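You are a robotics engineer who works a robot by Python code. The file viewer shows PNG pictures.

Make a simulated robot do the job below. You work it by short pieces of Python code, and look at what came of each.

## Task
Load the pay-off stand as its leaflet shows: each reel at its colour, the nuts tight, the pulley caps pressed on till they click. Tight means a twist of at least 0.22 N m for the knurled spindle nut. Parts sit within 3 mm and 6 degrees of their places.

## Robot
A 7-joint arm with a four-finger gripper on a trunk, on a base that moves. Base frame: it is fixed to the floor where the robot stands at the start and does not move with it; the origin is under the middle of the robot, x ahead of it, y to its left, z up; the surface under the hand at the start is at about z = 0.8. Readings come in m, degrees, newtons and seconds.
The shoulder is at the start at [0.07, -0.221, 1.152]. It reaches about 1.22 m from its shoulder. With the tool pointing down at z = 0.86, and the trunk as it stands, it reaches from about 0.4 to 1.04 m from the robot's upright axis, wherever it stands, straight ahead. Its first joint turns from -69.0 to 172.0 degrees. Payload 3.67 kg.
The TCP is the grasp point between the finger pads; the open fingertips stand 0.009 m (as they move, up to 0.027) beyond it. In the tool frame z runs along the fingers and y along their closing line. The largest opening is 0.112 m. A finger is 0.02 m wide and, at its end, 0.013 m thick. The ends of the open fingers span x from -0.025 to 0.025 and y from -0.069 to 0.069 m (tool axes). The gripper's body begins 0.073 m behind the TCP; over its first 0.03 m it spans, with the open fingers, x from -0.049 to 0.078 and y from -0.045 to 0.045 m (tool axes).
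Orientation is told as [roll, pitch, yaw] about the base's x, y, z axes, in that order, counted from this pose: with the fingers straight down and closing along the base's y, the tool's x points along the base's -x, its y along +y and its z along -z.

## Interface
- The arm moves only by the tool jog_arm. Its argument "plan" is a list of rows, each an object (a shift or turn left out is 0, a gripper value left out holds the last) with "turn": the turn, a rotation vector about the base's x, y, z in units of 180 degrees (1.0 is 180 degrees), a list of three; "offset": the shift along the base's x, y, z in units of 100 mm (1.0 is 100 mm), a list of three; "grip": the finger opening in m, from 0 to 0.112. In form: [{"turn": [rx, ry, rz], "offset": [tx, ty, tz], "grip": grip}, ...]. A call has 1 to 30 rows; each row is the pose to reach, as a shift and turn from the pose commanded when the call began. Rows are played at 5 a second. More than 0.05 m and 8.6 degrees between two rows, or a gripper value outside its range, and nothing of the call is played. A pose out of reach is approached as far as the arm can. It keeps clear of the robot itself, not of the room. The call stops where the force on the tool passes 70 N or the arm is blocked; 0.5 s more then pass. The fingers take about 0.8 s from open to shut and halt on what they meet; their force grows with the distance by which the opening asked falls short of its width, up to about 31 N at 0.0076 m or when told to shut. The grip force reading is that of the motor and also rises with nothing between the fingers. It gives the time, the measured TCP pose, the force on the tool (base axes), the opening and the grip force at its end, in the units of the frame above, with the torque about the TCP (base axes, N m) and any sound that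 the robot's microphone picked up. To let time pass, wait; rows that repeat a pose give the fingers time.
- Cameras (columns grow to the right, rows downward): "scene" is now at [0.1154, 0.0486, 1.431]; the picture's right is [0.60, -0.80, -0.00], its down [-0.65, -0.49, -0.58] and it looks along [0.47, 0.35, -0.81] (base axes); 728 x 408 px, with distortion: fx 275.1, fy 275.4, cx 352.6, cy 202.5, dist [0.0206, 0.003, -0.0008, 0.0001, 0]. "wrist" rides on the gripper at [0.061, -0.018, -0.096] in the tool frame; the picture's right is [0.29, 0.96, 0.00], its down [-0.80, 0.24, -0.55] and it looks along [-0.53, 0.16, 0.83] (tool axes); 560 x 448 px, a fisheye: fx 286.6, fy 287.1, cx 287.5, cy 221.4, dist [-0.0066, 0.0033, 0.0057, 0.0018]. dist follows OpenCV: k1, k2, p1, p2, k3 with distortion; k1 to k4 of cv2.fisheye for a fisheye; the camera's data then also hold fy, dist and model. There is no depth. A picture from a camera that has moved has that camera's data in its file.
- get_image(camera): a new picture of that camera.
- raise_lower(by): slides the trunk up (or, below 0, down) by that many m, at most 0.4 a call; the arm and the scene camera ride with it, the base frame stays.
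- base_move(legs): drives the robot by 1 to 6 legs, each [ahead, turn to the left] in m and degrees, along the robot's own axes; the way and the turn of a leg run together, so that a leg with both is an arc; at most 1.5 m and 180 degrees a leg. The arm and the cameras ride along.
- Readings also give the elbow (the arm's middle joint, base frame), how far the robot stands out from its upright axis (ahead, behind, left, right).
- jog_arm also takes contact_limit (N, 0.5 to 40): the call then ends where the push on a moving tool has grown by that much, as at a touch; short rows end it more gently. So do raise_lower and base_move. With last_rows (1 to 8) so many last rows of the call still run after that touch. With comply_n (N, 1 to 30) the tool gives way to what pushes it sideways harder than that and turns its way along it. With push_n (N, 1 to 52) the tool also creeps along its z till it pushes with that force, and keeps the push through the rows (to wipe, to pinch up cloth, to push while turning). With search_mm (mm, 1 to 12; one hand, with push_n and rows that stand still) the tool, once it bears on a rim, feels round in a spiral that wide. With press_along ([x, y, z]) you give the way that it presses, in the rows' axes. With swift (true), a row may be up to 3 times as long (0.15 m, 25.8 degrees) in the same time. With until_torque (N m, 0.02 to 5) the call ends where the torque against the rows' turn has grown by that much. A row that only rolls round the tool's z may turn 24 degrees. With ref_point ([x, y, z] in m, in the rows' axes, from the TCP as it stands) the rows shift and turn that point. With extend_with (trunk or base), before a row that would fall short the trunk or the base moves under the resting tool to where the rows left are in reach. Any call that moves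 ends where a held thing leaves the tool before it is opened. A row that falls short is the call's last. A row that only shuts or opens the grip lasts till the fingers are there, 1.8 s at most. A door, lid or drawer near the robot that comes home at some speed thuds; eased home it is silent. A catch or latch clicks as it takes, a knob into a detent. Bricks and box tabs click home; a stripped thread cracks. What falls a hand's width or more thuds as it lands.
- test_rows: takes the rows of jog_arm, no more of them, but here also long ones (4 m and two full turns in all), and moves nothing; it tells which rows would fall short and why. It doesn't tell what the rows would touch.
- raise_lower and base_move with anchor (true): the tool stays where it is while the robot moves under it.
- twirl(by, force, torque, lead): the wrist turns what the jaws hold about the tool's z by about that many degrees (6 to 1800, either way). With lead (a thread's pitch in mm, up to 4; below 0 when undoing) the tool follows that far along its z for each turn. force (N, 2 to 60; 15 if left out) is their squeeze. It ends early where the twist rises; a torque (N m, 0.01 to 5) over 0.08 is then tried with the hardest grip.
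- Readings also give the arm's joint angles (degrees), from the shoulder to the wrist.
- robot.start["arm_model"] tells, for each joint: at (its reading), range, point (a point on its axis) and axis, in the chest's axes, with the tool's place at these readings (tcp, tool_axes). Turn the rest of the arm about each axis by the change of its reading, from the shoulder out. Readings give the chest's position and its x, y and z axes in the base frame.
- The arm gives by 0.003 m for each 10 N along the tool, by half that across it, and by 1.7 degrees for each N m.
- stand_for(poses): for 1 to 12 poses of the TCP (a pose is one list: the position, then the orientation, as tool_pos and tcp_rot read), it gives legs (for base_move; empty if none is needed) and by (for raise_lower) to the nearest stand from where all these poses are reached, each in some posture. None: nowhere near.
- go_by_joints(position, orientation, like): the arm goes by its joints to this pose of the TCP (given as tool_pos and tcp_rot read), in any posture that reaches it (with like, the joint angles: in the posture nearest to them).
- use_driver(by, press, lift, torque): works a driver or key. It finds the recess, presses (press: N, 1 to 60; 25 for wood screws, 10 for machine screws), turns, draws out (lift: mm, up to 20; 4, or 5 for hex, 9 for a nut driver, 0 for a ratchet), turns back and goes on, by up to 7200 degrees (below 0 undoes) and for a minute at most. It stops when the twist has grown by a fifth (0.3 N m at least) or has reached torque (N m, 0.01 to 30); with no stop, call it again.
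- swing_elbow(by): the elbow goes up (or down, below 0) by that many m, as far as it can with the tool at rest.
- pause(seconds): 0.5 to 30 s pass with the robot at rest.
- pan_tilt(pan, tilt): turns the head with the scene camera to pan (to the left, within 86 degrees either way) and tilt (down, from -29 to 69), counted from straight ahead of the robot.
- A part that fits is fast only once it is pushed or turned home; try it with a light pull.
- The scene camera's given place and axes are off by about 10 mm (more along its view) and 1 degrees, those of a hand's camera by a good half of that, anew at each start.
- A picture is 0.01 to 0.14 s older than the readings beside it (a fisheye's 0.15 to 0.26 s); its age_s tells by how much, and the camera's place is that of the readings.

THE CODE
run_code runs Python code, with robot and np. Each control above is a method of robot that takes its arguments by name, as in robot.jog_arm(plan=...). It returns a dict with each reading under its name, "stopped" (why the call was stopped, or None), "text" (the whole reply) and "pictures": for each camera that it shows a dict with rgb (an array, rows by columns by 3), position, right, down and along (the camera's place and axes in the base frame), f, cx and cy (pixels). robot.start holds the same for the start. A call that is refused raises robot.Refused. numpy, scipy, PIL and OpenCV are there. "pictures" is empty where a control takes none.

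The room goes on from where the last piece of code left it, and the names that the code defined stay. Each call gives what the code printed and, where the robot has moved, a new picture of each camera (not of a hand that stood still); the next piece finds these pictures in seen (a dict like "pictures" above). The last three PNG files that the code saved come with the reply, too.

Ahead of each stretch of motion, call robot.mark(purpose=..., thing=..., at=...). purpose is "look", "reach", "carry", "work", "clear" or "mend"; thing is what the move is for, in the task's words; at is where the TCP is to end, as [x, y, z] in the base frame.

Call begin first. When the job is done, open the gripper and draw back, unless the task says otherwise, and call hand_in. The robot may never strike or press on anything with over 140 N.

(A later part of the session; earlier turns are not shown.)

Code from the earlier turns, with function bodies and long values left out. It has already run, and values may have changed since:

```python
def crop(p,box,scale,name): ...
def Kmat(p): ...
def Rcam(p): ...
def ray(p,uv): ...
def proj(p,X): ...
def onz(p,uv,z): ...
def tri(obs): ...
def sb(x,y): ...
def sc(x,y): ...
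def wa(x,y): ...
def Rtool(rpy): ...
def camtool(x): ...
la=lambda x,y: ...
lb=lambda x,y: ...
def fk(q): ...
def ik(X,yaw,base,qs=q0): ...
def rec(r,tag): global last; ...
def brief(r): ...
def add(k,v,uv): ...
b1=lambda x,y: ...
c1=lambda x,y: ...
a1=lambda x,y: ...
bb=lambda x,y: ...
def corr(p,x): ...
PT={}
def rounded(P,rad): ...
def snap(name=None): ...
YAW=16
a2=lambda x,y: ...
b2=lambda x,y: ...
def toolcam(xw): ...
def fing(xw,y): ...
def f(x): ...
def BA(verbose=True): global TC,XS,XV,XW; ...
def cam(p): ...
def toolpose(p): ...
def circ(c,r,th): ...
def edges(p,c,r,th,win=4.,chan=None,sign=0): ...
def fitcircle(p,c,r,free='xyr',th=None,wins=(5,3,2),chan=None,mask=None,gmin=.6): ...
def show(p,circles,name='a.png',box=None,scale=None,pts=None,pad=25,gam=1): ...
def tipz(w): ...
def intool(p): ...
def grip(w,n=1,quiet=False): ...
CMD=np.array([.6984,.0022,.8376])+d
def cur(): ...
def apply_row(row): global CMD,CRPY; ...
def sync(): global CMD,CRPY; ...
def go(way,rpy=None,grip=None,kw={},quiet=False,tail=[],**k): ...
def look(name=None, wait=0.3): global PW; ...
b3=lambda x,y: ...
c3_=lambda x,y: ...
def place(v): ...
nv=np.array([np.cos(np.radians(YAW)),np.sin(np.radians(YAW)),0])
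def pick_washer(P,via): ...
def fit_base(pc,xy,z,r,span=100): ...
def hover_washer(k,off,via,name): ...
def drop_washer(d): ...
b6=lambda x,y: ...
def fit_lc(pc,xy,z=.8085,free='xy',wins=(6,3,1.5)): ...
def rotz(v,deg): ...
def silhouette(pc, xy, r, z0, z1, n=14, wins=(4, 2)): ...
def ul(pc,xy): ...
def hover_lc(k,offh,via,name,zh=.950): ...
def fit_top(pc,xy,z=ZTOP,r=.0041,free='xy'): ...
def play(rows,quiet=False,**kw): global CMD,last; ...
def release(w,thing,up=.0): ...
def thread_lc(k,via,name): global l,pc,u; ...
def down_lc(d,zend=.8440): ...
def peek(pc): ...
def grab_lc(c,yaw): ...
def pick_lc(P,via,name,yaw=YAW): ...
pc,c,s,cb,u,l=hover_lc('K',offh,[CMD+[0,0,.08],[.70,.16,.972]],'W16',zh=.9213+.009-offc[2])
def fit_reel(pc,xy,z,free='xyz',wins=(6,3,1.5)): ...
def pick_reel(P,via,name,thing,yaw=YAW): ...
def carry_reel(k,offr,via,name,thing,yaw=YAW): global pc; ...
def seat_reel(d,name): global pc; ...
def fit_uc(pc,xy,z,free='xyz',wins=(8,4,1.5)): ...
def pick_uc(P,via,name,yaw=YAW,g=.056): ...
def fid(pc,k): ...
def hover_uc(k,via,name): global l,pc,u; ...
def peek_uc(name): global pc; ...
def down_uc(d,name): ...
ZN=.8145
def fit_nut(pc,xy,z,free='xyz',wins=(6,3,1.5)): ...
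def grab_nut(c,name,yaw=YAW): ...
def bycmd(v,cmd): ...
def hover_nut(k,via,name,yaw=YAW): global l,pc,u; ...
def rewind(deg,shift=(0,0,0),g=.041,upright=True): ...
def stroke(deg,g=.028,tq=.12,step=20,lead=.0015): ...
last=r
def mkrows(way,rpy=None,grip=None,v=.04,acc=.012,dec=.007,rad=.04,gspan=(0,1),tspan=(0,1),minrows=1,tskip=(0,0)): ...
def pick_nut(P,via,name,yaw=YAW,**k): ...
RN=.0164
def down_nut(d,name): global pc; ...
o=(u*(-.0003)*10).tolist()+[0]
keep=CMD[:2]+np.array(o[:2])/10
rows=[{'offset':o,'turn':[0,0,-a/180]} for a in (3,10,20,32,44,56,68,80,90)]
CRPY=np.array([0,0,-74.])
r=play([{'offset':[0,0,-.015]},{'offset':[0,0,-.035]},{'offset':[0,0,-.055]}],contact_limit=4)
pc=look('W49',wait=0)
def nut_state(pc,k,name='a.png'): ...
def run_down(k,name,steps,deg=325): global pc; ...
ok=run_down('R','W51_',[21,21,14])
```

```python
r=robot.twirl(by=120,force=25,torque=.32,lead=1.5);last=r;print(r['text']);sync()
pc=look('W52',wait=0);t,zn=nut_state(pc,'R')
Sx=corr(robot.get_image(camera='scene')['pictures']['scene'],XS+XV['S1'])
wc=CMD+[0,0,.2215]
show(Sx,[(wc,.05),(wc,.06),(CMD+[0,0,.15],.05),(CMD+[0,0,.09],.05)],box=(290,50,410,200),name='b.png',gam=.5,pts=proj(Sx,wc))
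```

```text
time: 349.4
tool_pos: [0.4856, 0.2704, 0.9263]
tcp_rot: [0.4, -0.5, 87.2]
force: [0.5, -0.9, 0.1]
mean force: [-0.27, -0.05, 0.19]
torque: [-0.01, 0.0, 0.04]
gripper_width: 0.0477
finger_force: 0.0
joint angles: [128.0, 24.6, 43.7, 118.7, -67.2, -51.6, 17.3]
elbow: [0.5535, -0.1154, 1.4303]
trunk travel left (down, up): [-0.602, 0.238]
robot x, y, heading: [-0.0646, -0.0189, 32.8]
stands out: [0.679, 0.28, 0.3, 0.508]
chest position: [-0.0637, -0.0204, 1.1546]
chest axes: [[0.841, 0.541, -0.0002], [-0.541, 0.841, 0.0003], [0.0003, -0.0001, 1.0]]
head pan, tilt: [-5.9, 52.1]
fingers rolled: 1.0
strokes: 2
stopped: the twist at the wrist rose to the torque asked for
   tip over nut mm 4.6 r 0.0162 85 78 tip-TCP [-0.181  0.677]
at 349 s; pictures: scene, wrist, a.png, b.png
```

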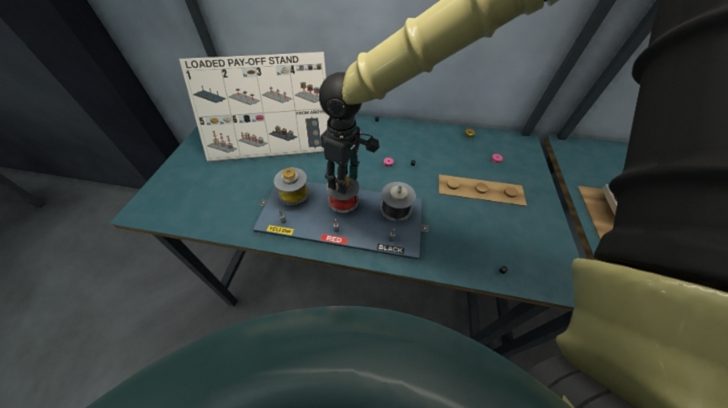

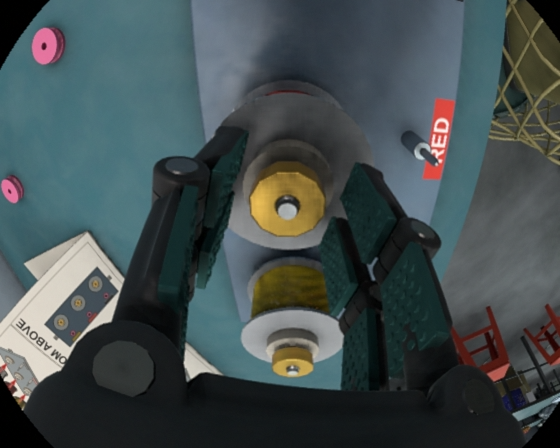

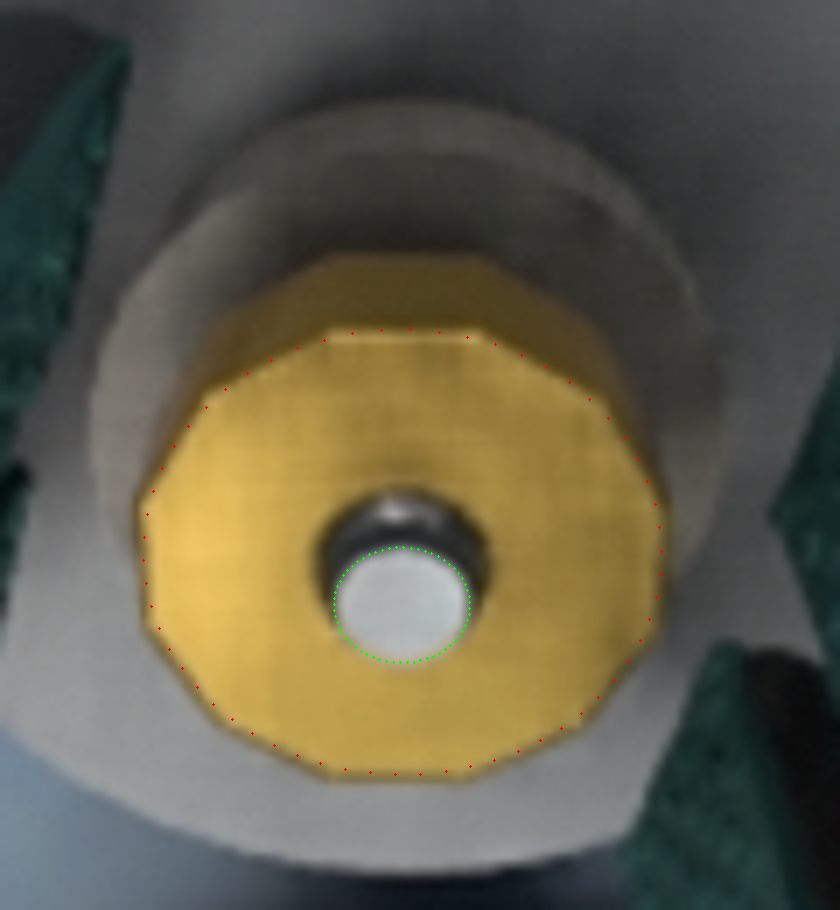

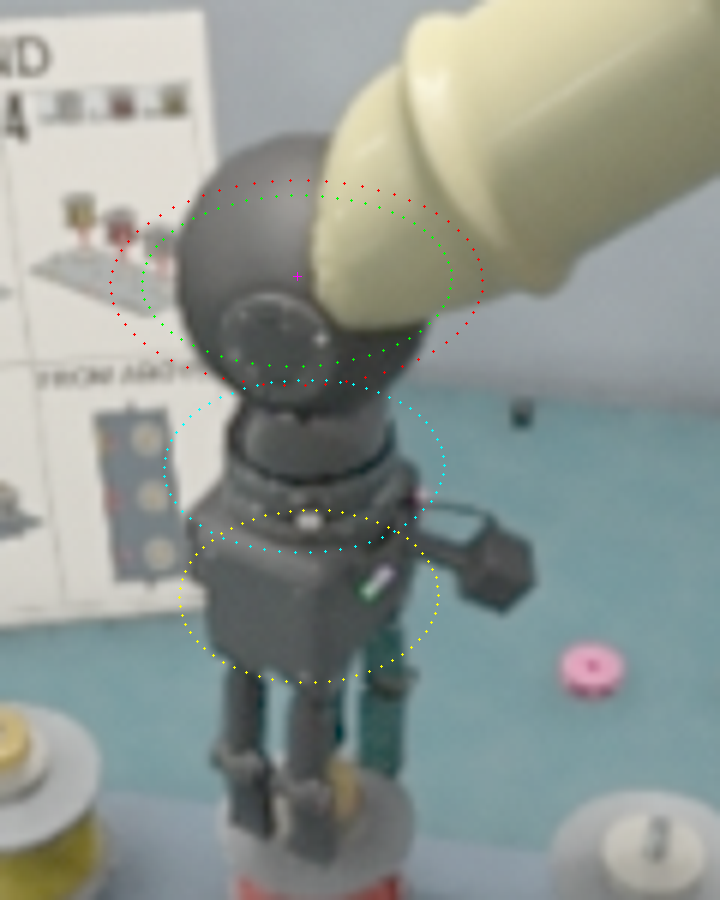

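```python
robot.mark(purpose='clear',thing='knurled spindle nut',at=(CMD+[0,0,.04]).tolist())
c=pick_nut(PT['nut1'],[CMD+[0,0,.05],[.70,.16,.965]],'W53',tskip=(2,6))
pc=look('W53',wait=0)
c2,h2,i=fit_nut(pc,c,ZN,free='xyz')
cc=np.array([*(.5*(c+c2))[:2],np.clip(.5*(c2[2]+ZN),.8135,.816)])
offn=grab_nut(cc,'W53g');offn=.6*offn+.4*np.array([0,0,-.0168]);print(offn)
assert .029<last['gripper_width']<.034 and np.linalg.norm(offn[:2])<.002
c,s,cu=hover_nut('K',[CMD+[0,0,.08]-nv*.005,[.70,.085,.975]],'W54')
```

```text
{'stopped': None, 'time': 354.1, 'tool_pos': [0.9801, 0.0096, 0.865], 'tcp_rot': [0.1, -0.1, 16.1], 'force': [-0.1, -0.3, -0.2], 'torque': [-0.01, 0.02, 0.02], 'gripper_width': 0.0477, 'finger_force': 0.1, 'joint angles': [113.5, 40.8, 31.1, 64.3, -51.6, -62.7, 21.1]}
   cmd [0.9791 0.009  0.866 ] dev [ 1.035   0.5882 -1.    ]
[ 0.001   0.0001 -0.0025] [ 0.0682 -0.2033 16.1627]
nut [0.9776 0.0086 0.8145] 72 0.39 hole [0.9775 0.0087 0.8145] 90 0.23
nut [0.9769 0.0082 0.8164] 87 0.23 hole [0.9768 0.0082 0.8164] 90 0.14
{'stopped': None, 'time': 356.3, 'tool_pos': [0.9766, 0.008, 0.8334], 'tcp_rot': [0.1, -0.1, 16.0], 'force': [0.7, 0.0, -0.3], 'torque': [0.0, 0.0, 0.0], 'gripper_width': 0.0328, 'finger_force': 29.7, 'joint angles': [111.4, 40.6, 30.6, 64.3, -51.1, -60.4, 21.0]}
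   cmd [0.9772 0.0084 0.8325] dev [-0.6093 -0.4318  0.9281]
nut [0.978  0.0085 0.8152] 78 0.29 hole [0.9777 0.0085 0.8152] 88 0.17
in hand [ 0.0008  0.0001 -0.0172] [ 0.0005  0.     -0.0172]
[ 0.0003  0.     -0.0171]
{'stopped': None, 'time': 360.2, 'tool_pos': [0.5264, 0.1255, 0.9543], 'tcp_rot': [0.0, 0.1, 16.1], 'force': [0.4, -0.3, -1.1], 'torque': [-0.01, -0.02, 0.02], 'gripper_width': 0.0328, 'finger_force': 30.6, 'joint angles': [143.6, 32.6, 26.0, 127.8, -63.4, -46.6, 75.4]}
   cmd [0.5258 0.1265 0.9534] dev [ 0.6125 -0.9711  0.9428]
[0.0006 0.     0.001 ] [ 0.0075  0.0931 16.1649]
nut [0.5285 0.1276 0.9317] 60 0.34 hole [0.5288 0.1279 0.9317] 59 0.32
in hand [ 0.0027  0.0011 -0.0216]
post [0.434  0.1005 0.8385] 0.0064 78 0.11 -> spindle [0.5257 0.1257]  reel [0.5257 0.1254 0.8822] 48 0.14  prior [0.5261 0.1265]
mm from hole: post [-2.8345 -1.9635] reel [-2.8829 -2.2579] cone [-3.5017 -2.2488] 31
at 360 s; pictures: scene, wrist, b.png, a.png
```

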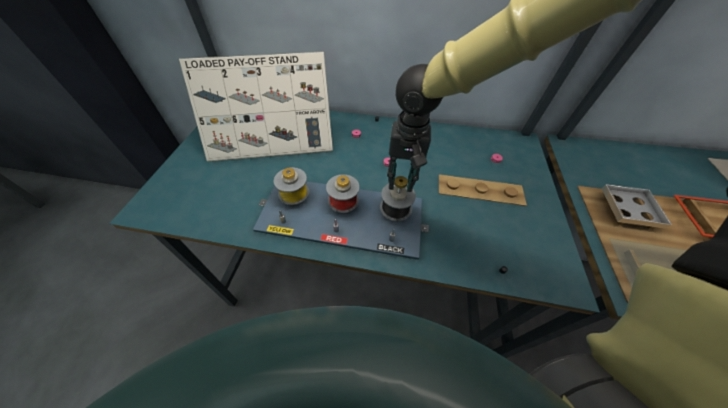

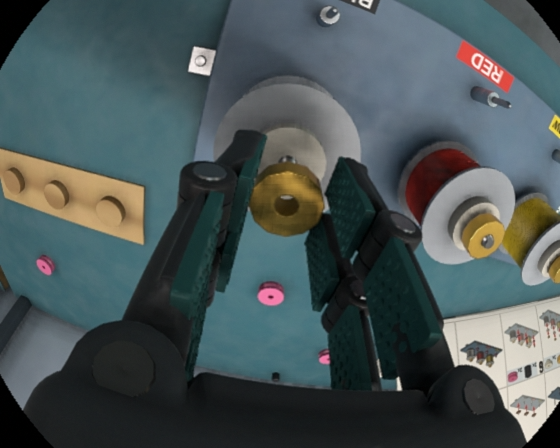

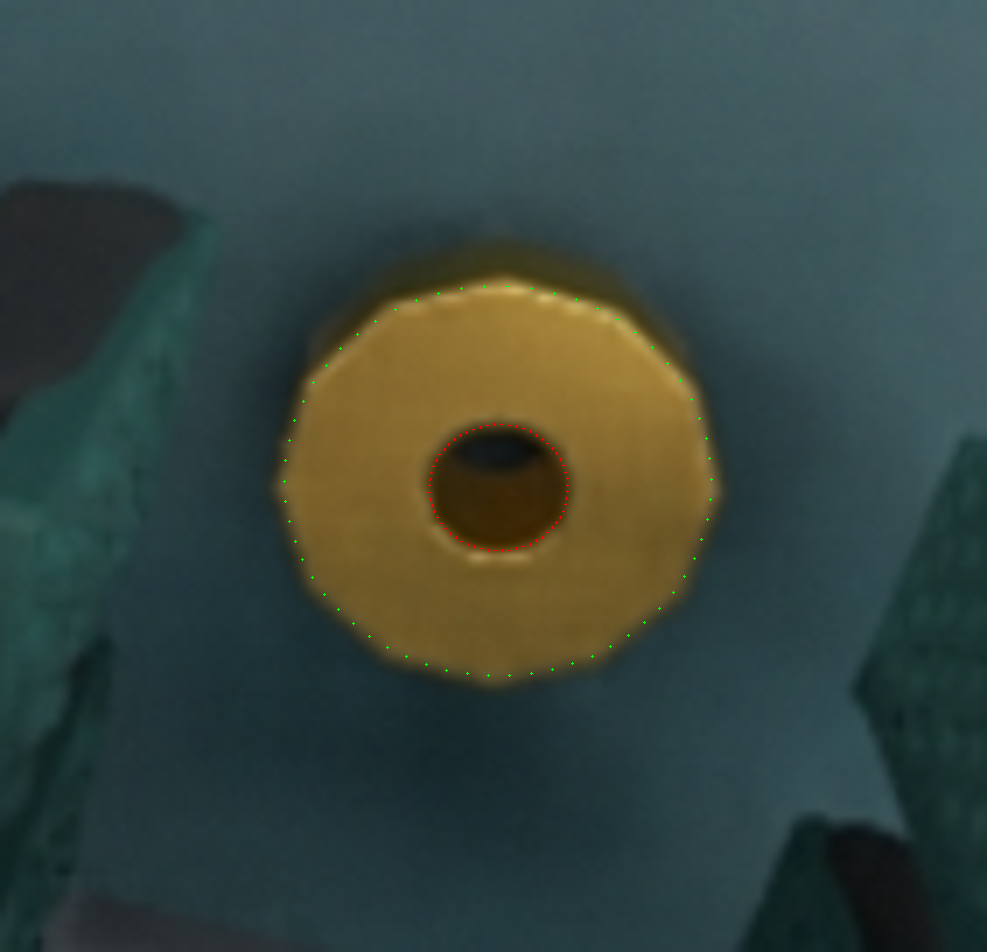

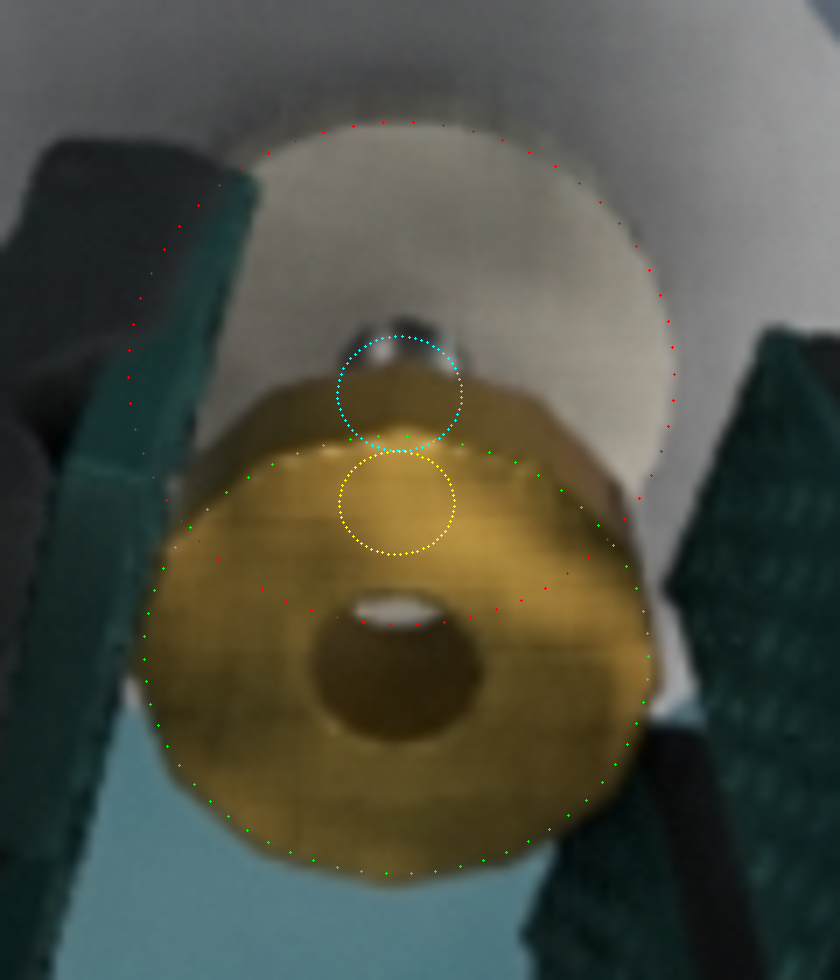

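```python
offn=np.array([.0005,.0001,-.0172])
keep=CMD[:2]+[-.0008,-.001]
r=go([[*keep,.9492]],dec=.002,acc=.002)
robot.mark(purpose='work',thing='knurled spindle nut',at=[CMD[0],CMD[1],.927])
rows=[{'turn':[0,0,-a/180]} for a in (1,3,7,14,24,35,46,57,68,78,85,90)]
r=play(rows,push_n=5,until_torque=.15)
pc=look('W55',wait=0);t,zn=nut_state(pc,'K')
```

```text
{'stopped': None, 'time': 361.2, 'tool_pos': [0.5255, 0.1262, 0.9503], 'tcp_rot': [0.0, 0.0, 16.1], 'force': [-0.2, -0.5, -0.2], 'torque': [-0.01, 0.01, 0.01], 'gripper_width': 0.0328, 'finger_force': 29.7, 'joint angles': [143.3, 32.4, 25.7, 127.9, -63.8, -46.1, 75.7]}
   cmd [0.525  0.1255 0.9492] dev [0.5125 0.7289 1.1   ]
{'stopped': None, 'time': 364.0, 'tool_pos': [0.5255, 0.1256, 0.9422], 'tcp_rot': [-0.2, 0.2, -74.2], 'force': [-1.7, 2.3, 0.2], 'torque': [0.07, 0.02, 0.0], 'gripper_width': 0.0328, 'finger_force': 29.9, 'joint angles': [149.5, 12.1, 10.3, 127.9, -34.9, -27.5, 141.7]}
   cmd [0.5255 0.1256 0.9422] dev [0. 0. 0.]
   tip over nut mm -14.4 r 0.0152 23 76 tip-TCP [0.4818 1.6937]
at 364 s; pictures: scene, wrist, a.png
```

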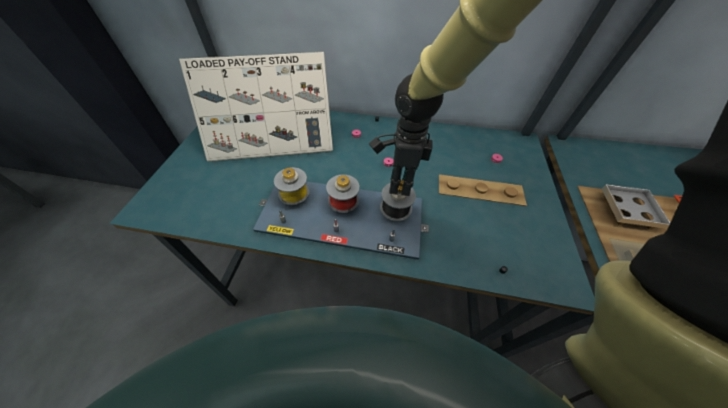

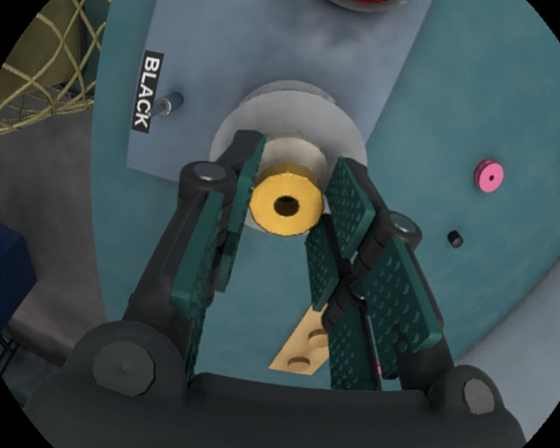

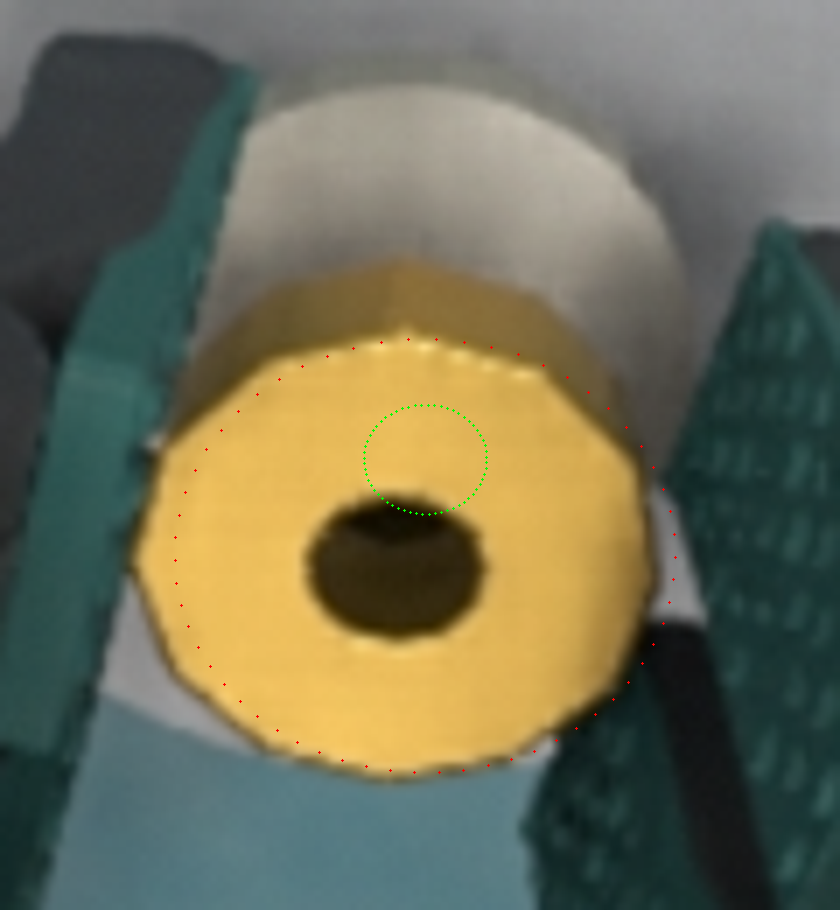

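```python
CMD[:2]=keep;CRPY=np.array([-.1,.1,-74.1])
o=[-.002,.003]
r=play([{'offset':o+[-.02]},{'offset':o+[-.06]},{'offset':o+[-.09]},{'offset':o+[-.115]}],contact_limit=5)
pc=look('W56',wait=0);t,zn=nut_state(pc,'K')
```

```text
{'stopped': "stopped in row 4: the force on the tool changed by as much as was asked; the commanded pose now lies on the row's line, as far along as the tool got", 'time': 365.2, 'tool_pos': [0.5243, 0.1266, 0.9361], 'tcp_rot': [0.0, 0.0, -74.1], 'force': [0.9, 2.1, -1.8], 'torque': [0.07, -0.04, 0.0], 'gripper_width': 0.0328, 'finger_force': 30.5, 'joint angles': [148.9, 11.4, 10.1, 128.0, -34.9, -26.5, 141.7]}
   cmd [0.5248 0.1258 0.9361] dev [-0.4875  0.8289  0.    ]
   tip over nut mm -1.4 r 0.0163 90 75 tip-TCP [ 0.9887 -2.2438]
at 365 s; pictures: scene, wrist, a.png
```

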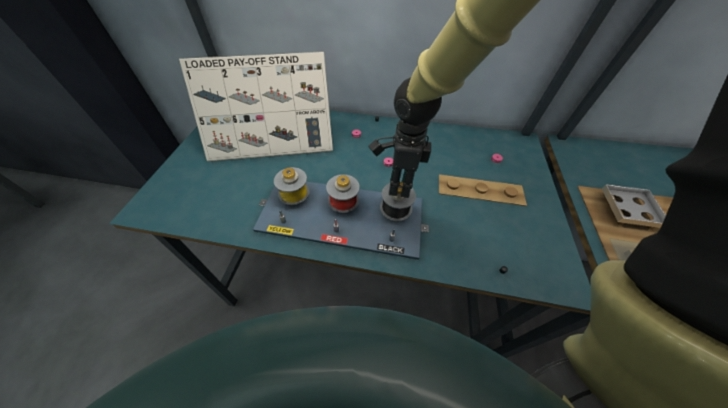

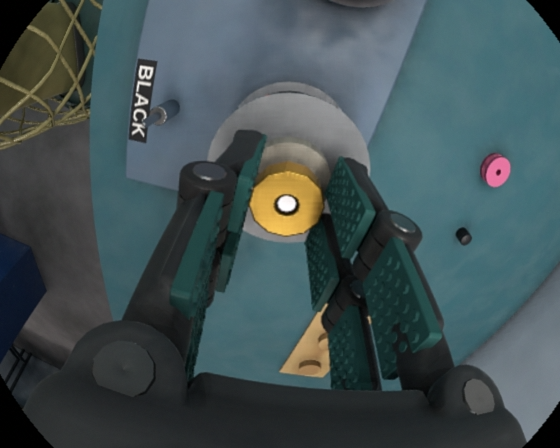

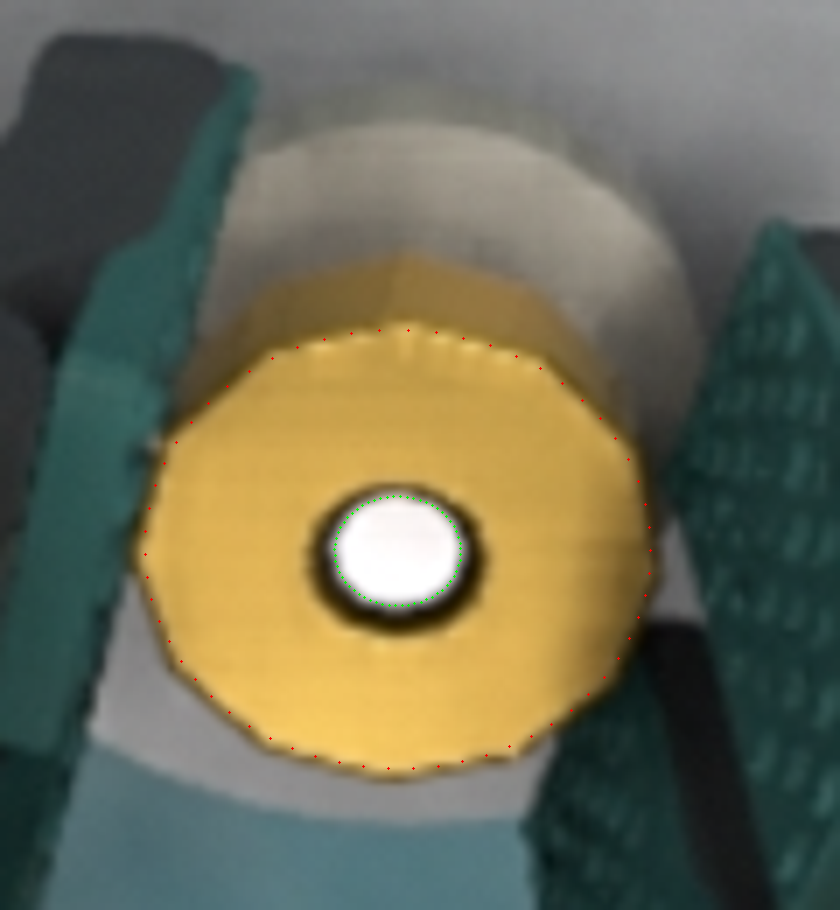

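```python
CMD[2]-=.001
ok=run_down('K','W57_',[21,21,21,21,14]);print(ok)
if ok and nut_state(pc,'K')[1]<.9138-.004:
    r=robot.twirl(by=120,force=25,torque=.32,lead=1.5);last=r;print(r['text']);sync()
    pc=look('W58',wait=0);t,zn=nut_state(pc,'K')
```

```text
{'stopped': None, 'time': 370.1, 'tool_pos': [0.5258, 0.1255, 0.9344], 'tcp_rot': [0.2, -0.1, -109.0], 'force': [0.2, 0.2, -0.3], 'torque': [0.03, 0.02, -0.02], 'gripper_width': 0.0413, 'finger_force': 0.0, 'joint angles': [127.2, 47.7, 45.9, 128.0, -78.7, -64.4, -150.1]}
   cmd [0.5249 0.1259 0.9351] dev [ 0.9453 -0.4279 -0.7   ]
{'stopped': None, 'time': 374.8, 'tool_pos': [0.5253, 0.1257, 0.9331], 'tcp_rot': [0.0, 0.0, -74.0], 'force': [-2.8, 2.5, -0.1], 'torque': [0.07, 0.03, -0.04], 'gripper_width': 0.0317, 'finger_force': 13.8, 'joint angles': [148.4, 12.8, 10.8, 128.0, -38.2, -27.3, 144.3]}
   cmd [0.5249 0.1259 0.9337] dev [ 0.4453 -0.2279 -0.6458]
   tip over nut mm -0.1 r 0.0163 90 76 tip-TCP [ 0.5177 -1.0552]
{'stopped': None, 'time': 378.8, 'tool_pos': [0.5266, 0.1248, 0.9329], 'tcp_rot': [0.1, 0.0, -108.7], 'force': [-0.2, -0.1, -0.7], 'torque': [-0.02, 0.03, 0.02], 'gripper_width': 0.0413, 'finger_force': 0.0, 'joint angles': [127.1, 47.9, 46.3, 128.0, -78.7, -64.7, -150.4]}
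   cmd [0.5246 0.1261 0.9337] dev [ 1.9543 -1.3144 -0.8458]
{'stopped': None, 'time': 383.5, 'tool_pos': [0.5257, 0.1257, 0.9307], 'tcp_rot': [-0.1, -0.2, -74.0], 'force': [-1.7, 0.4, 0.2], 'torque': [-0.03, 0.0, 0.02], 'gripper_width': 0.0313, 'finger_force': 11.9, 'joint angles': [148.0, 14.1, 11.7, 128.0, -41.2, -28.3, 147.1]}
   cmd [0.5246 0.1261 0.9324] dev [ 1.0543 -0.4144 -1.6917]
   tip over nut mm 1.0 r 0.0163 90 74 tip-TCP [ 0.4977 -1.0508]
{'stopped': None, 'time': 387.5, 'tool_pos': [0.5273, 0.126, 0.9327], 'tcp_rot': [0.0, -0.1, -108.8], 'force': [0.1, -0.6, 0.3], 'torque': [-0.03, 0.02, -0.01], 'gripper_width': 0.0408, 'finger_force': 0.0, 'joint angles': [126.6, 48.0, 46.6, 127.9, -79.0, -64.9, -150.2]}
   cmd [0.5246 0.1261 0.9324] dev [ 2.6543 -0.1144  0.3083]
{'stopped': None, 'time': 392.1, 'tool_pos': [0.5251, 0.1254, 0.9296], 'tcp_rot': [-0.1, -0.1, -73.9], 'force': [-0.3, 0.3, 0.5], 'torque': [0.08, 0.09, 0.01], 'gripper_width': 0.0317, 'finger_force': 11.7, 'joint angles': [147.5, 15.4, 12.5, 128.0, -43.9, -29.0, 149.5]}
   cmd [0.5246 0.1261 0.931 ] dev [ 0.4543 -0.7144 -1.4375]
   tip over nut mm 2.2 r 0.0163 90 80 tip-TCP [ 0.526  -1.0574]
{'stopped': None, 'time': 396.2, 'tool_pos': [0.525, 0.1245, 0.9311], 'tcp_rot': [0.1, 0.0, -108.8], 'force': [-0.1, 0.4, 0.0], 'torque': [0.02, 0.03, -0.01], 'gripper_width': 0.0407, 'finger_force': 0.0, 'joint angles': [126.1, 48.1, 47.0, 128.0, -79.5, -65.0, -149.8]}
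   cmd [0.5246 0.1261 0.931 ] dev [ 0.3543 -1.6144  0.0625]
{'stopped': None, 'time': 400.8, 'tool_pos': [0.5249, 0.126, 0.9293], 'tcp_rot': [-0.2, 0.1, -74.1], 'force': [-6.1, 1.0, 0.6], 'torque': [-0.03, 0.13, 0.03], 'gripper_width': 0.0318, 'finger_force': 11.9, 'joint angles': [147.0, 16.9, 13.5, 127.9, -46.3, -30.1, 151.7]}
   cmd [0.5246 0.1261 0.9297] dev [ 0.2543 -0.1144 -0.3833]
   tip over nut mm 3.8 r 0.0163 90 82 tip-TCP [ 0.4038 -1.0267]
{'stopped': None, 'time': 405.7, 'tool_pos': [0.5244, 0.1264, 0.9296], 'tcp_rot': [0.2, 0.0, -108.8], 'force': [0.1, 0.3, -1.2], 'torque': [-0.01, -0.01, -0.01], 'gripper_width': 0.0409, 'finger_force': 0.1, 'joint angles': [125.9, 48.3, 47.3, 128.0, -79.5, -65.3, -149.9]}
   cmd [0.5242 0.1262 0.9297] dev [ 0.2095  0.2109 -0.0833]
{'stopped': 'stopped in row 14: the torque grew by the amount asked; the commanded pose is now the measured one', 'time': 409.8, 'tool_pos': [0.524, 0.1261, 0.9278], 'tcp_rot': [-0.2, -0.3, 88.4], 'force': [0.9, -2.7, 1.2], 'torque': [-0.04, -0.08, -0.23], 'gripper_width': 0.0323, 'finger_force': 15.3, 'joint angles': [134.9, 40.6, 34.8, 128.2, -74.3, -54.4, 10.6]}
   cmd [0.524  0.1261 0.9278] dev [0. 0. 0.]
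time: 409.8
tool_pos: [0.524, 0.1261, 0.9278]
tcp_rot: [-0.2, -0.3, 88.4]
force: [0.9, -2.7, 1.2]
torque: [-0.04, -0.08, -0.23]
gripper_width: 0.0323
finger_force: 15.3
joint angles: [134.9, 40.6, 34.8, 128.2, -74.3, -54.4, 10.6]
elbow: [0.5499, -0.2707, 1.4238]
joints allow a turn about the tool's z of: [250.0, -180.0]
trunk travel left (down, up): [-0.603, 0.237]
robot x, y, heading: [-0.0646, -0.0189, 32.8]
stands out: [0.635, 0.28, 0.3, 0.64]
chest position: [-0.065, -0.0196, 1.1545]
chest axes: [[0.8409, 0.5411, -0.0002], [-0.5411, 0.8409, 0.0011], [0.0008, -0.0008, 1.0]]
head pan, tilt: [-5.9, 52.1]
stopped in row 14: the torque grew by the amount asked; the commanded pose is now the measured one
   tip over nut mm 4.5 r 0.0162 90 76 tip-TCP [0.1713 0.1349]
stop in stroke 5 after 1462.5
True
   tip over nut mm 4.5 r 0.0162 90 76 tip-TCP [0.1713 0.1349]
time: 420.2
tool_pos: [0.5259, 0.1268, 0.9281]
tcp_rot: [0.1, -0.3, 86.4]
force: [0.1, 0.5, -0.2]
mean force: [0.22, -0.81, 0.35]
torque: [0.0, -0.04, -0.02]
gripper_width: 0.0479
finger_force: 0.1
joint angles: [135.6, 39.8, 33.7, 128.0, -73.3, -53.3, 11.9]
elbow: [0.5479, -0.267, 1.4281]
trunk travel left (down, up): [-0.603, 0.237]
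robot x, y, heading: [-0.0646, -0.0189, 32.8]
stands out: [0.637, 0.28, 0.3, 0.634]
chest position: [-0.0653, -0.0186, 1.1549]
chest axes: [[0.841, 0.541, -0.0002], [-0.541, 0.841, 0.0004], [0.0004, -0.0003, 1.0]]
head pan, tilt: [-5.9, 52.1]
fingers rolled: 2.0
strokes: 2
stopped: the twist at the wrist rose to the torque asked for
   tip over nut mm 4.6 r 0.0162 90 80 tip-TCP [ 0.0442 -0.0043]
at 420 s; pictures: scene, wrist, a.png
```

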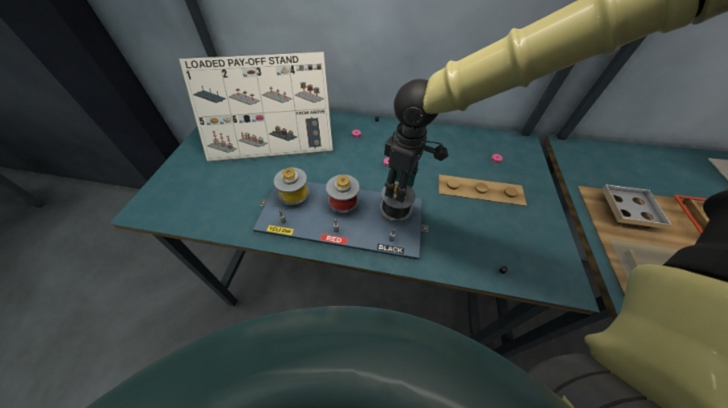

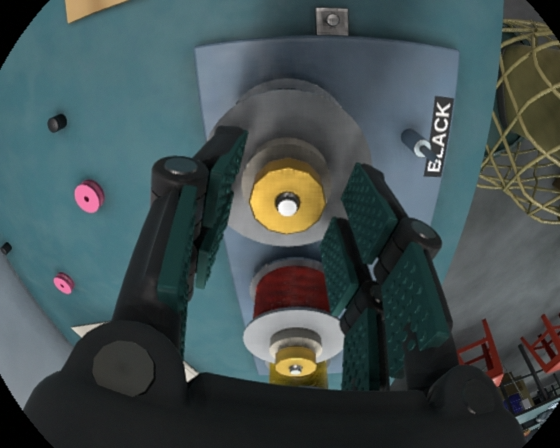

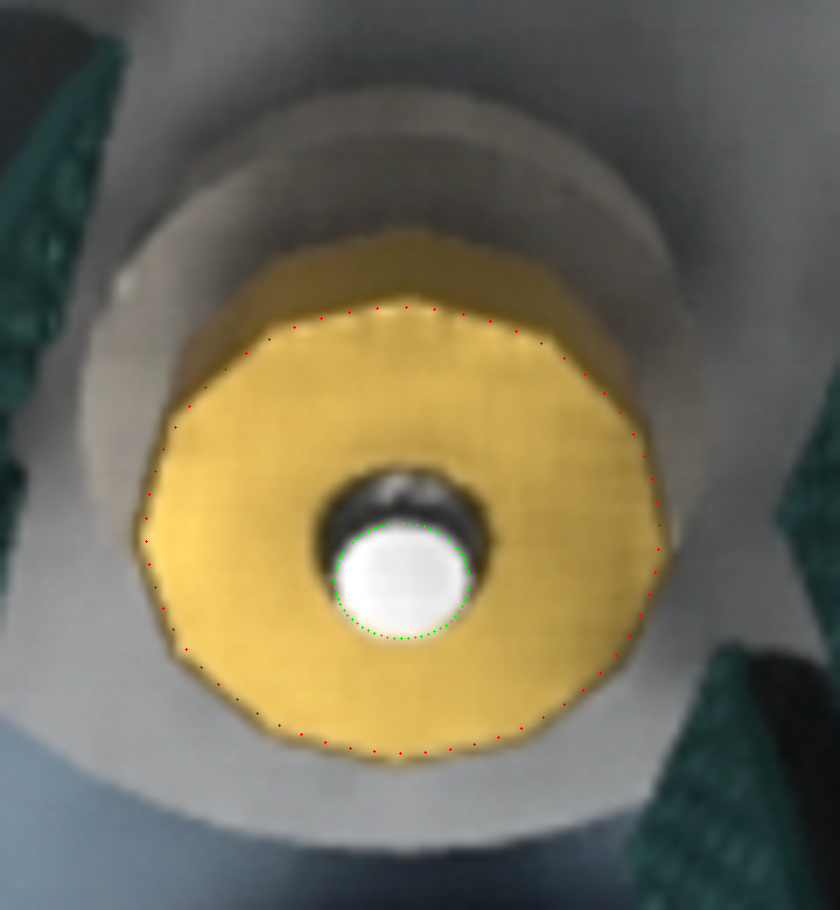

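```python
ZP=.8113;RP=.016
def fit_pul(pc,xy,z,free='xyz',wins=(8,4,1.5)):
    c,_,i=fitcircle(pc,[xy[0],xy[1],z],RP,free='xy',wins=wins,chan=[.9,.1,.4],gmin=1)
    c,_,i=fitcircle(pc,c,RP,free=free,wins=(2,1.5),chan=[.9,.1,.4],gmin=1)
    h,_,j=fitcircle(pc,c,.0033,free='xy',wins=(2,1.5),chan=[-.577]*3)
    print('pulley',c,i['n'],i['med'],'hole',h,j['n'],j['med']);return c,h,i
def pick_pul(P,via,name,yaw=YAW,**k):
    global pc
    robot.mark(purpose='reach',thing='pulley',at=[P[0],P[1],.829])
    r=go(via+[[P[0],P[1],.895],[P[0],P[1],.860]],yaw,rad=.04,**k)
    pc=look(name,wait=0);print(pc['dev'],pc['rpy'])
    c,h,i=fit_pul(pc,P,ZP);show(pc,[(c,RP),(h,.0033)],pad=40,name='b.png')
    assert i['n']>60 and np.linalg.norm((c-P)[:2])<.005 and np.linalg.norm((c-h)[:2])<.001 and abs(c[2]-ZP)<.004
    z=.7*c[2]+.3*ZP+.0180
    r=go([[c[0],c[1],z+.016],[c[0],c[1],z]],yaw,rad=.008,dec=.006,tail=[.034,.025,.025])
    pc=look(name+'g',wait=0)
    c,h,i=fit_pul(pc,CMD,z-.018,wins=(4,2,1.5));print('in hand',c-CMD,h-CMD)
    show(pc,[(c,RP),(h,.0033)],pad=20);return c-CMD
robot.mark(purpose='clear',thing='knurled spindle nut',at=(CMD+[0,0,.04]).tolist())
offp=pick_pul(PT['pink2'],[CMD+[0,0,.045],[.62,.175,.965]],'W59',tskip=(2,2))
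```

```text
{'stopped': None, 'time': 423.3, 'tool_pos': [0.7114, 0.2179, 0.8606], 'tcp_rot': [-0.1, 0.0, 15.7], 'force': [-0.2, -0.1, -0.3], 'torque': [0.0, -0.01, 0.0], 'gripper_width': 0.0479, 'finger_force': 0.0, 'joint angles': [123.6, 26.7, 28.8, 97.7, -56.5, -48.0, 58.0]}
   cmd [0.7106 0.2185 0.86  ] dev [ 0.7573 -0.5725  0.6   ]
[-0.001  -0.0009 -0.0007] [ 0.0868  0.2068 15.8019]
pulley [0.7119 0.22   0.8097] 86 0.13 hole [0.7118 0.22   0.8097] 90 0.08
{'stopped': None, 'time': 425.4, 'tool_pos': [0.7109, 0.2188, 0.8285], 'tcp_rot': [0.0, 0.3, 15.9], 'force': [-0.4, 0.8, 1.2], 'torque': [0.01, 0.02, -0.02], 'gripper_width': 0.0293, 'finger_force': 11.3, 'joint angles': [121.0, 26.1, 28.5, 96.8, -57.6, -45.9, 58.5]}
   cmd [0.7119 0.22   0.8282] dev [-1.0498 -1.2235  0.3365]
pulley [0.7117 0.2201 0.81  ] 70 0.2 hole [0.7117 0.22   0.81  ] 84 0.16
in hand [-0.0003  0.0001 -0.0182] [-0.0002 -0.     -0.0182]
at 425 s; pictures: scene, wrist, b.png, a.png
```

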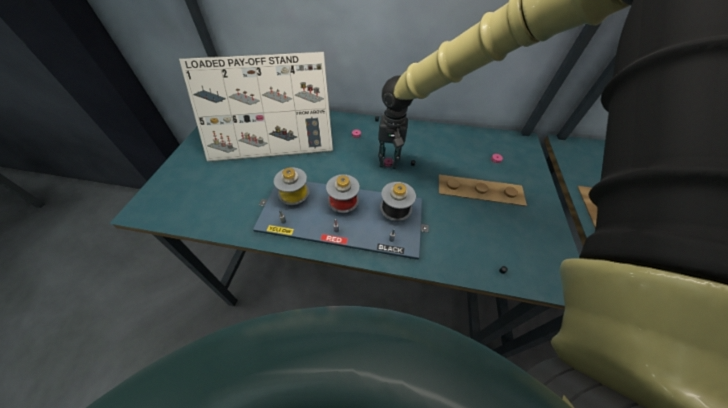

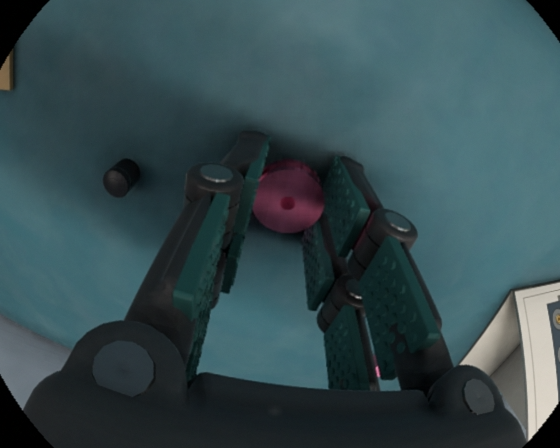

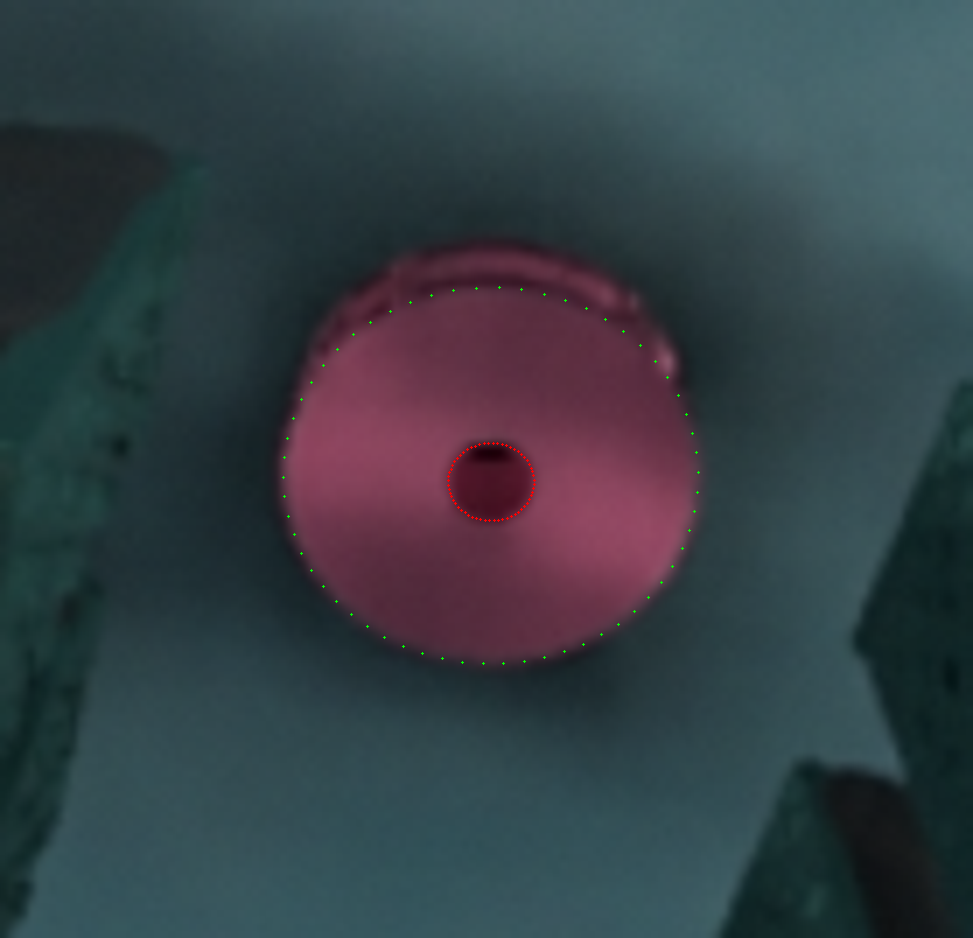

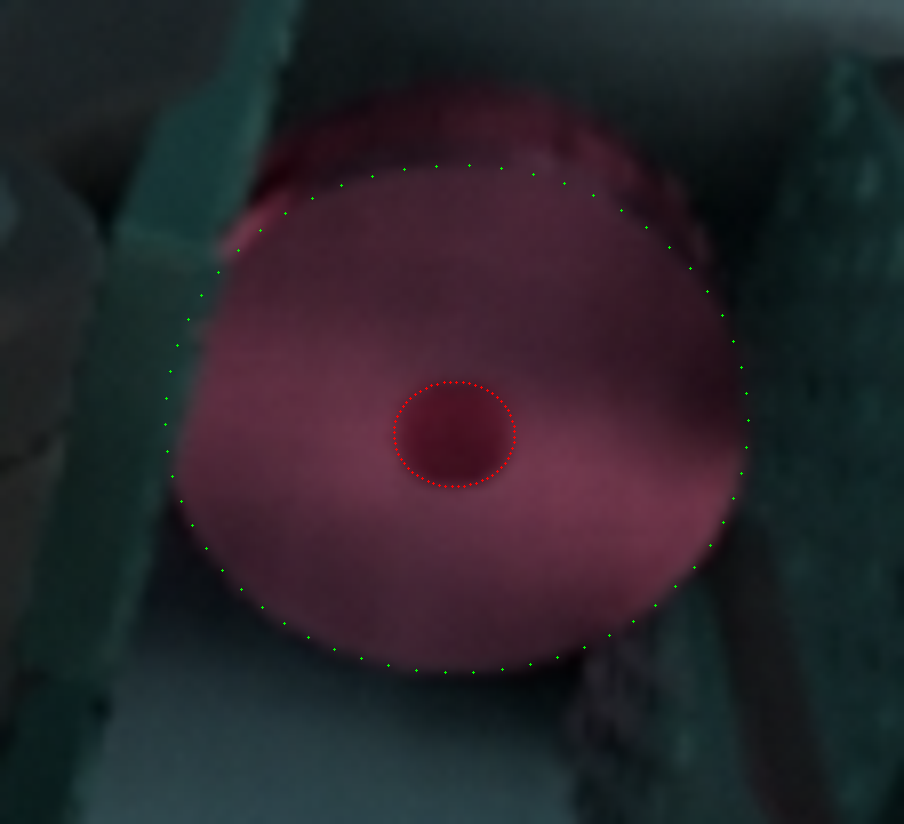

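```python
PIN={'K':np.array([.4345,.1013]),'R':np.array([.3951,.2455]),'Y':np.array([.3556,.3897])};ZPT=.860
def fit_post(pc,k):
    s,rad,sd=silhouette(pc,PIN[k],.0065,.814,.830,wins=(5,2));u,l=ul(pc,s)
    a=np.arctan2(*(pc['position'][:2]-s)[::-1])
    cs,_,i=fitcircle(pc,[*s,.838],.0065,free='xy',th=a+np.radians(np.linspace(-75,75,30)),wins=(4,2,1.5),chan=[.577]*3,gmin=2)
    cb,j=fit_base(pc,s,.8098,.0065)
    print('post sil',s,round(rad,4),'shoulder',cs,i['n'],i['med'],'foot',cb,j['n'],j['med']);return s,cs,cb,u,l
def hover_pul(k,via,name,**kw):
    global pc,u,l
    robot.mark(purpose='carry',thing='pulley',at=[*PIN[k],.868])
    xy=PIN[k]-offp[:2];zh=.903
    r=go(via+[[*xy,.955],[*xy,zh]],YAW,rad=.035,**kw)
    pc=look(name,wait=0);print(pc['dev'],pc['rpy'])
    h,_,j=fitcircle(pc,CMD+offp,.0033,free='xy',wins=(2,1.5),chan=[-.577]*3);print('hole in hand',h-CMD)
    s,cs,cb,u,l=fit_post(pc,k)
    print('lat',(s-h[:2])@l*1000,'shoulder range/lat',(cs-h)[:2]@u*1000,(cs-h)[:2]@l*1000,'foot',(cb-h)[:2]@u*1000,(cb-h)[:2]@l*1000)
    show(pc,[(h,RP),(cs,.0065),(cb,.0065)],box=(240,120,340,240));return h,s,cs,cb
h,s,cs,cb=hover_pul('R',[CMD+[0,0,.09],[.60,.222,.968],[.45,.24,.968]],'W60')
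```

```text
{'stopped': None, 'time': 429.0, 'tool_pos': [0.3942, 0.2452, 0.9034], 'tcp_rot': [0.0, 0.2, 15.9], 'force': [0.1, -0.3, -0.7], 'torque': [0.0, -0.02, -0.01], 'gripper_width': 0.0293, 'finger_force': 12.1, 'joint angles': [138.7, 8.8, 32.9, 128.7, -58.9, -32.0, 92.9]}
   cmd [0.3954 0.2454 0.903 ] dev [-1.1582 -0.2286  0.4   ]
[-0.0016 -0.0007  0.0001] [ 0.1337  0.1943 15.8954]
hole in hand [-0.0002 -0.     -0.0182]
post sil [0.3948 0.246 ] 0.0067 shoulder [0.3955 0.2462 0.838 ] 26 0.09 foot [0.3953 0.2461 0.8098] 27 0.27
lat 0.7072935343820336 shoulder range/lat 0.7203525028456536 0.5232014900193744 foot 0.5305740264313111 0.49122605537484443
at 429 s; pictures: scene, wrist, a.png
```

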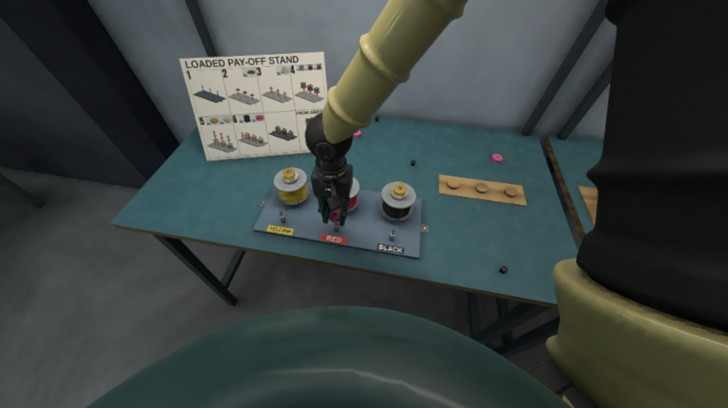

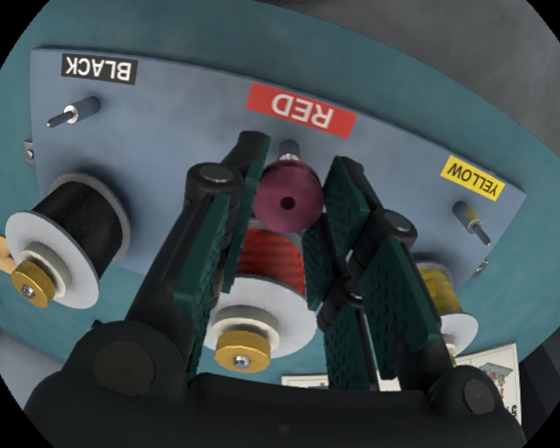

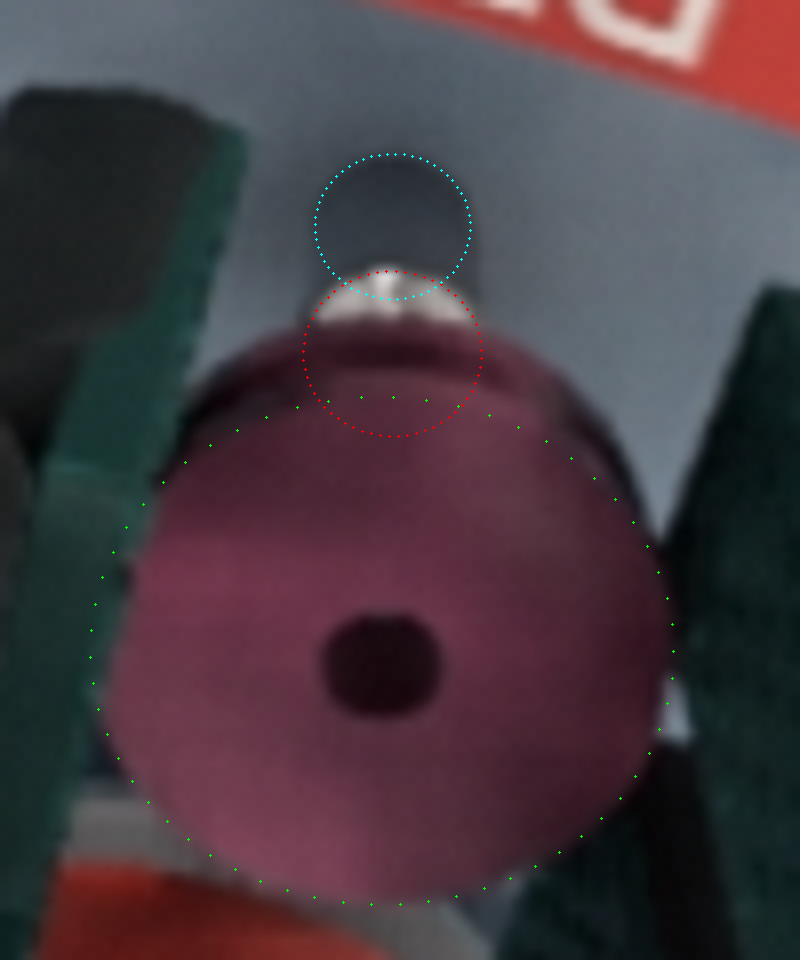

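```python
def down_pul(d,name):
    global pc
    xy=CMD[:2]+d
    r=go([[*xy,CMD[2]-.004],[*xy,.838+.012-offp[2]-.002]],v=.01,acc=.005,dec=.005,rad=.003,kw=dict(contact_limit=5))
    pc=look(name,wait=0);print(pc['dev'])
    c,h,i=fit_pul(pc,CMD+offp,CMD[2]+offp[2],wins=(3,2,1.5));print('in hand',c-CMD,'top',c[2])
    show(pc,[(c,RP),([*c[:2],ZPT],.001)],box=(240,140,340,250),name='b.png',gam=.7);return r
r=down_pul(u*.0005+l*.00045,'W61')
```

```text
{'stopped': "stopped in row 6: the force on the tool changed by as much as was asked; the commanded pose now lies on the row's line, as far along as the tool got", 'time': 431.3, 'tool_pos': [0.3951, 0.2462, 0.869], 'tcp_rot': [0.0, 0.3, 15.8], 'force': [0.0, -0.6, 1.9], 'torque': [-0.01, 0.0, 0.01], 'gripper_width': 0.0293, 'finger_force': 11.7, 'joint angles': [136.1, 5.6, 30.3, 128.2, -62.0, -27.6, 95.6]}
   cmd [0.3955 0.2461 0.869 ] dev [-0.4405  0.1239  0.    ]
[-0.001   0.0002 -0.0018]
pulley [0.3954 0.2462 0.8512] 26 0.49 hole [0.3951 0.246  0.8512] 53 0.13
in hand [-0.0002  0.0001 -0.0178] top 0.8511740281547683
at 431 s; pictures: scene, wrist, b.png
```

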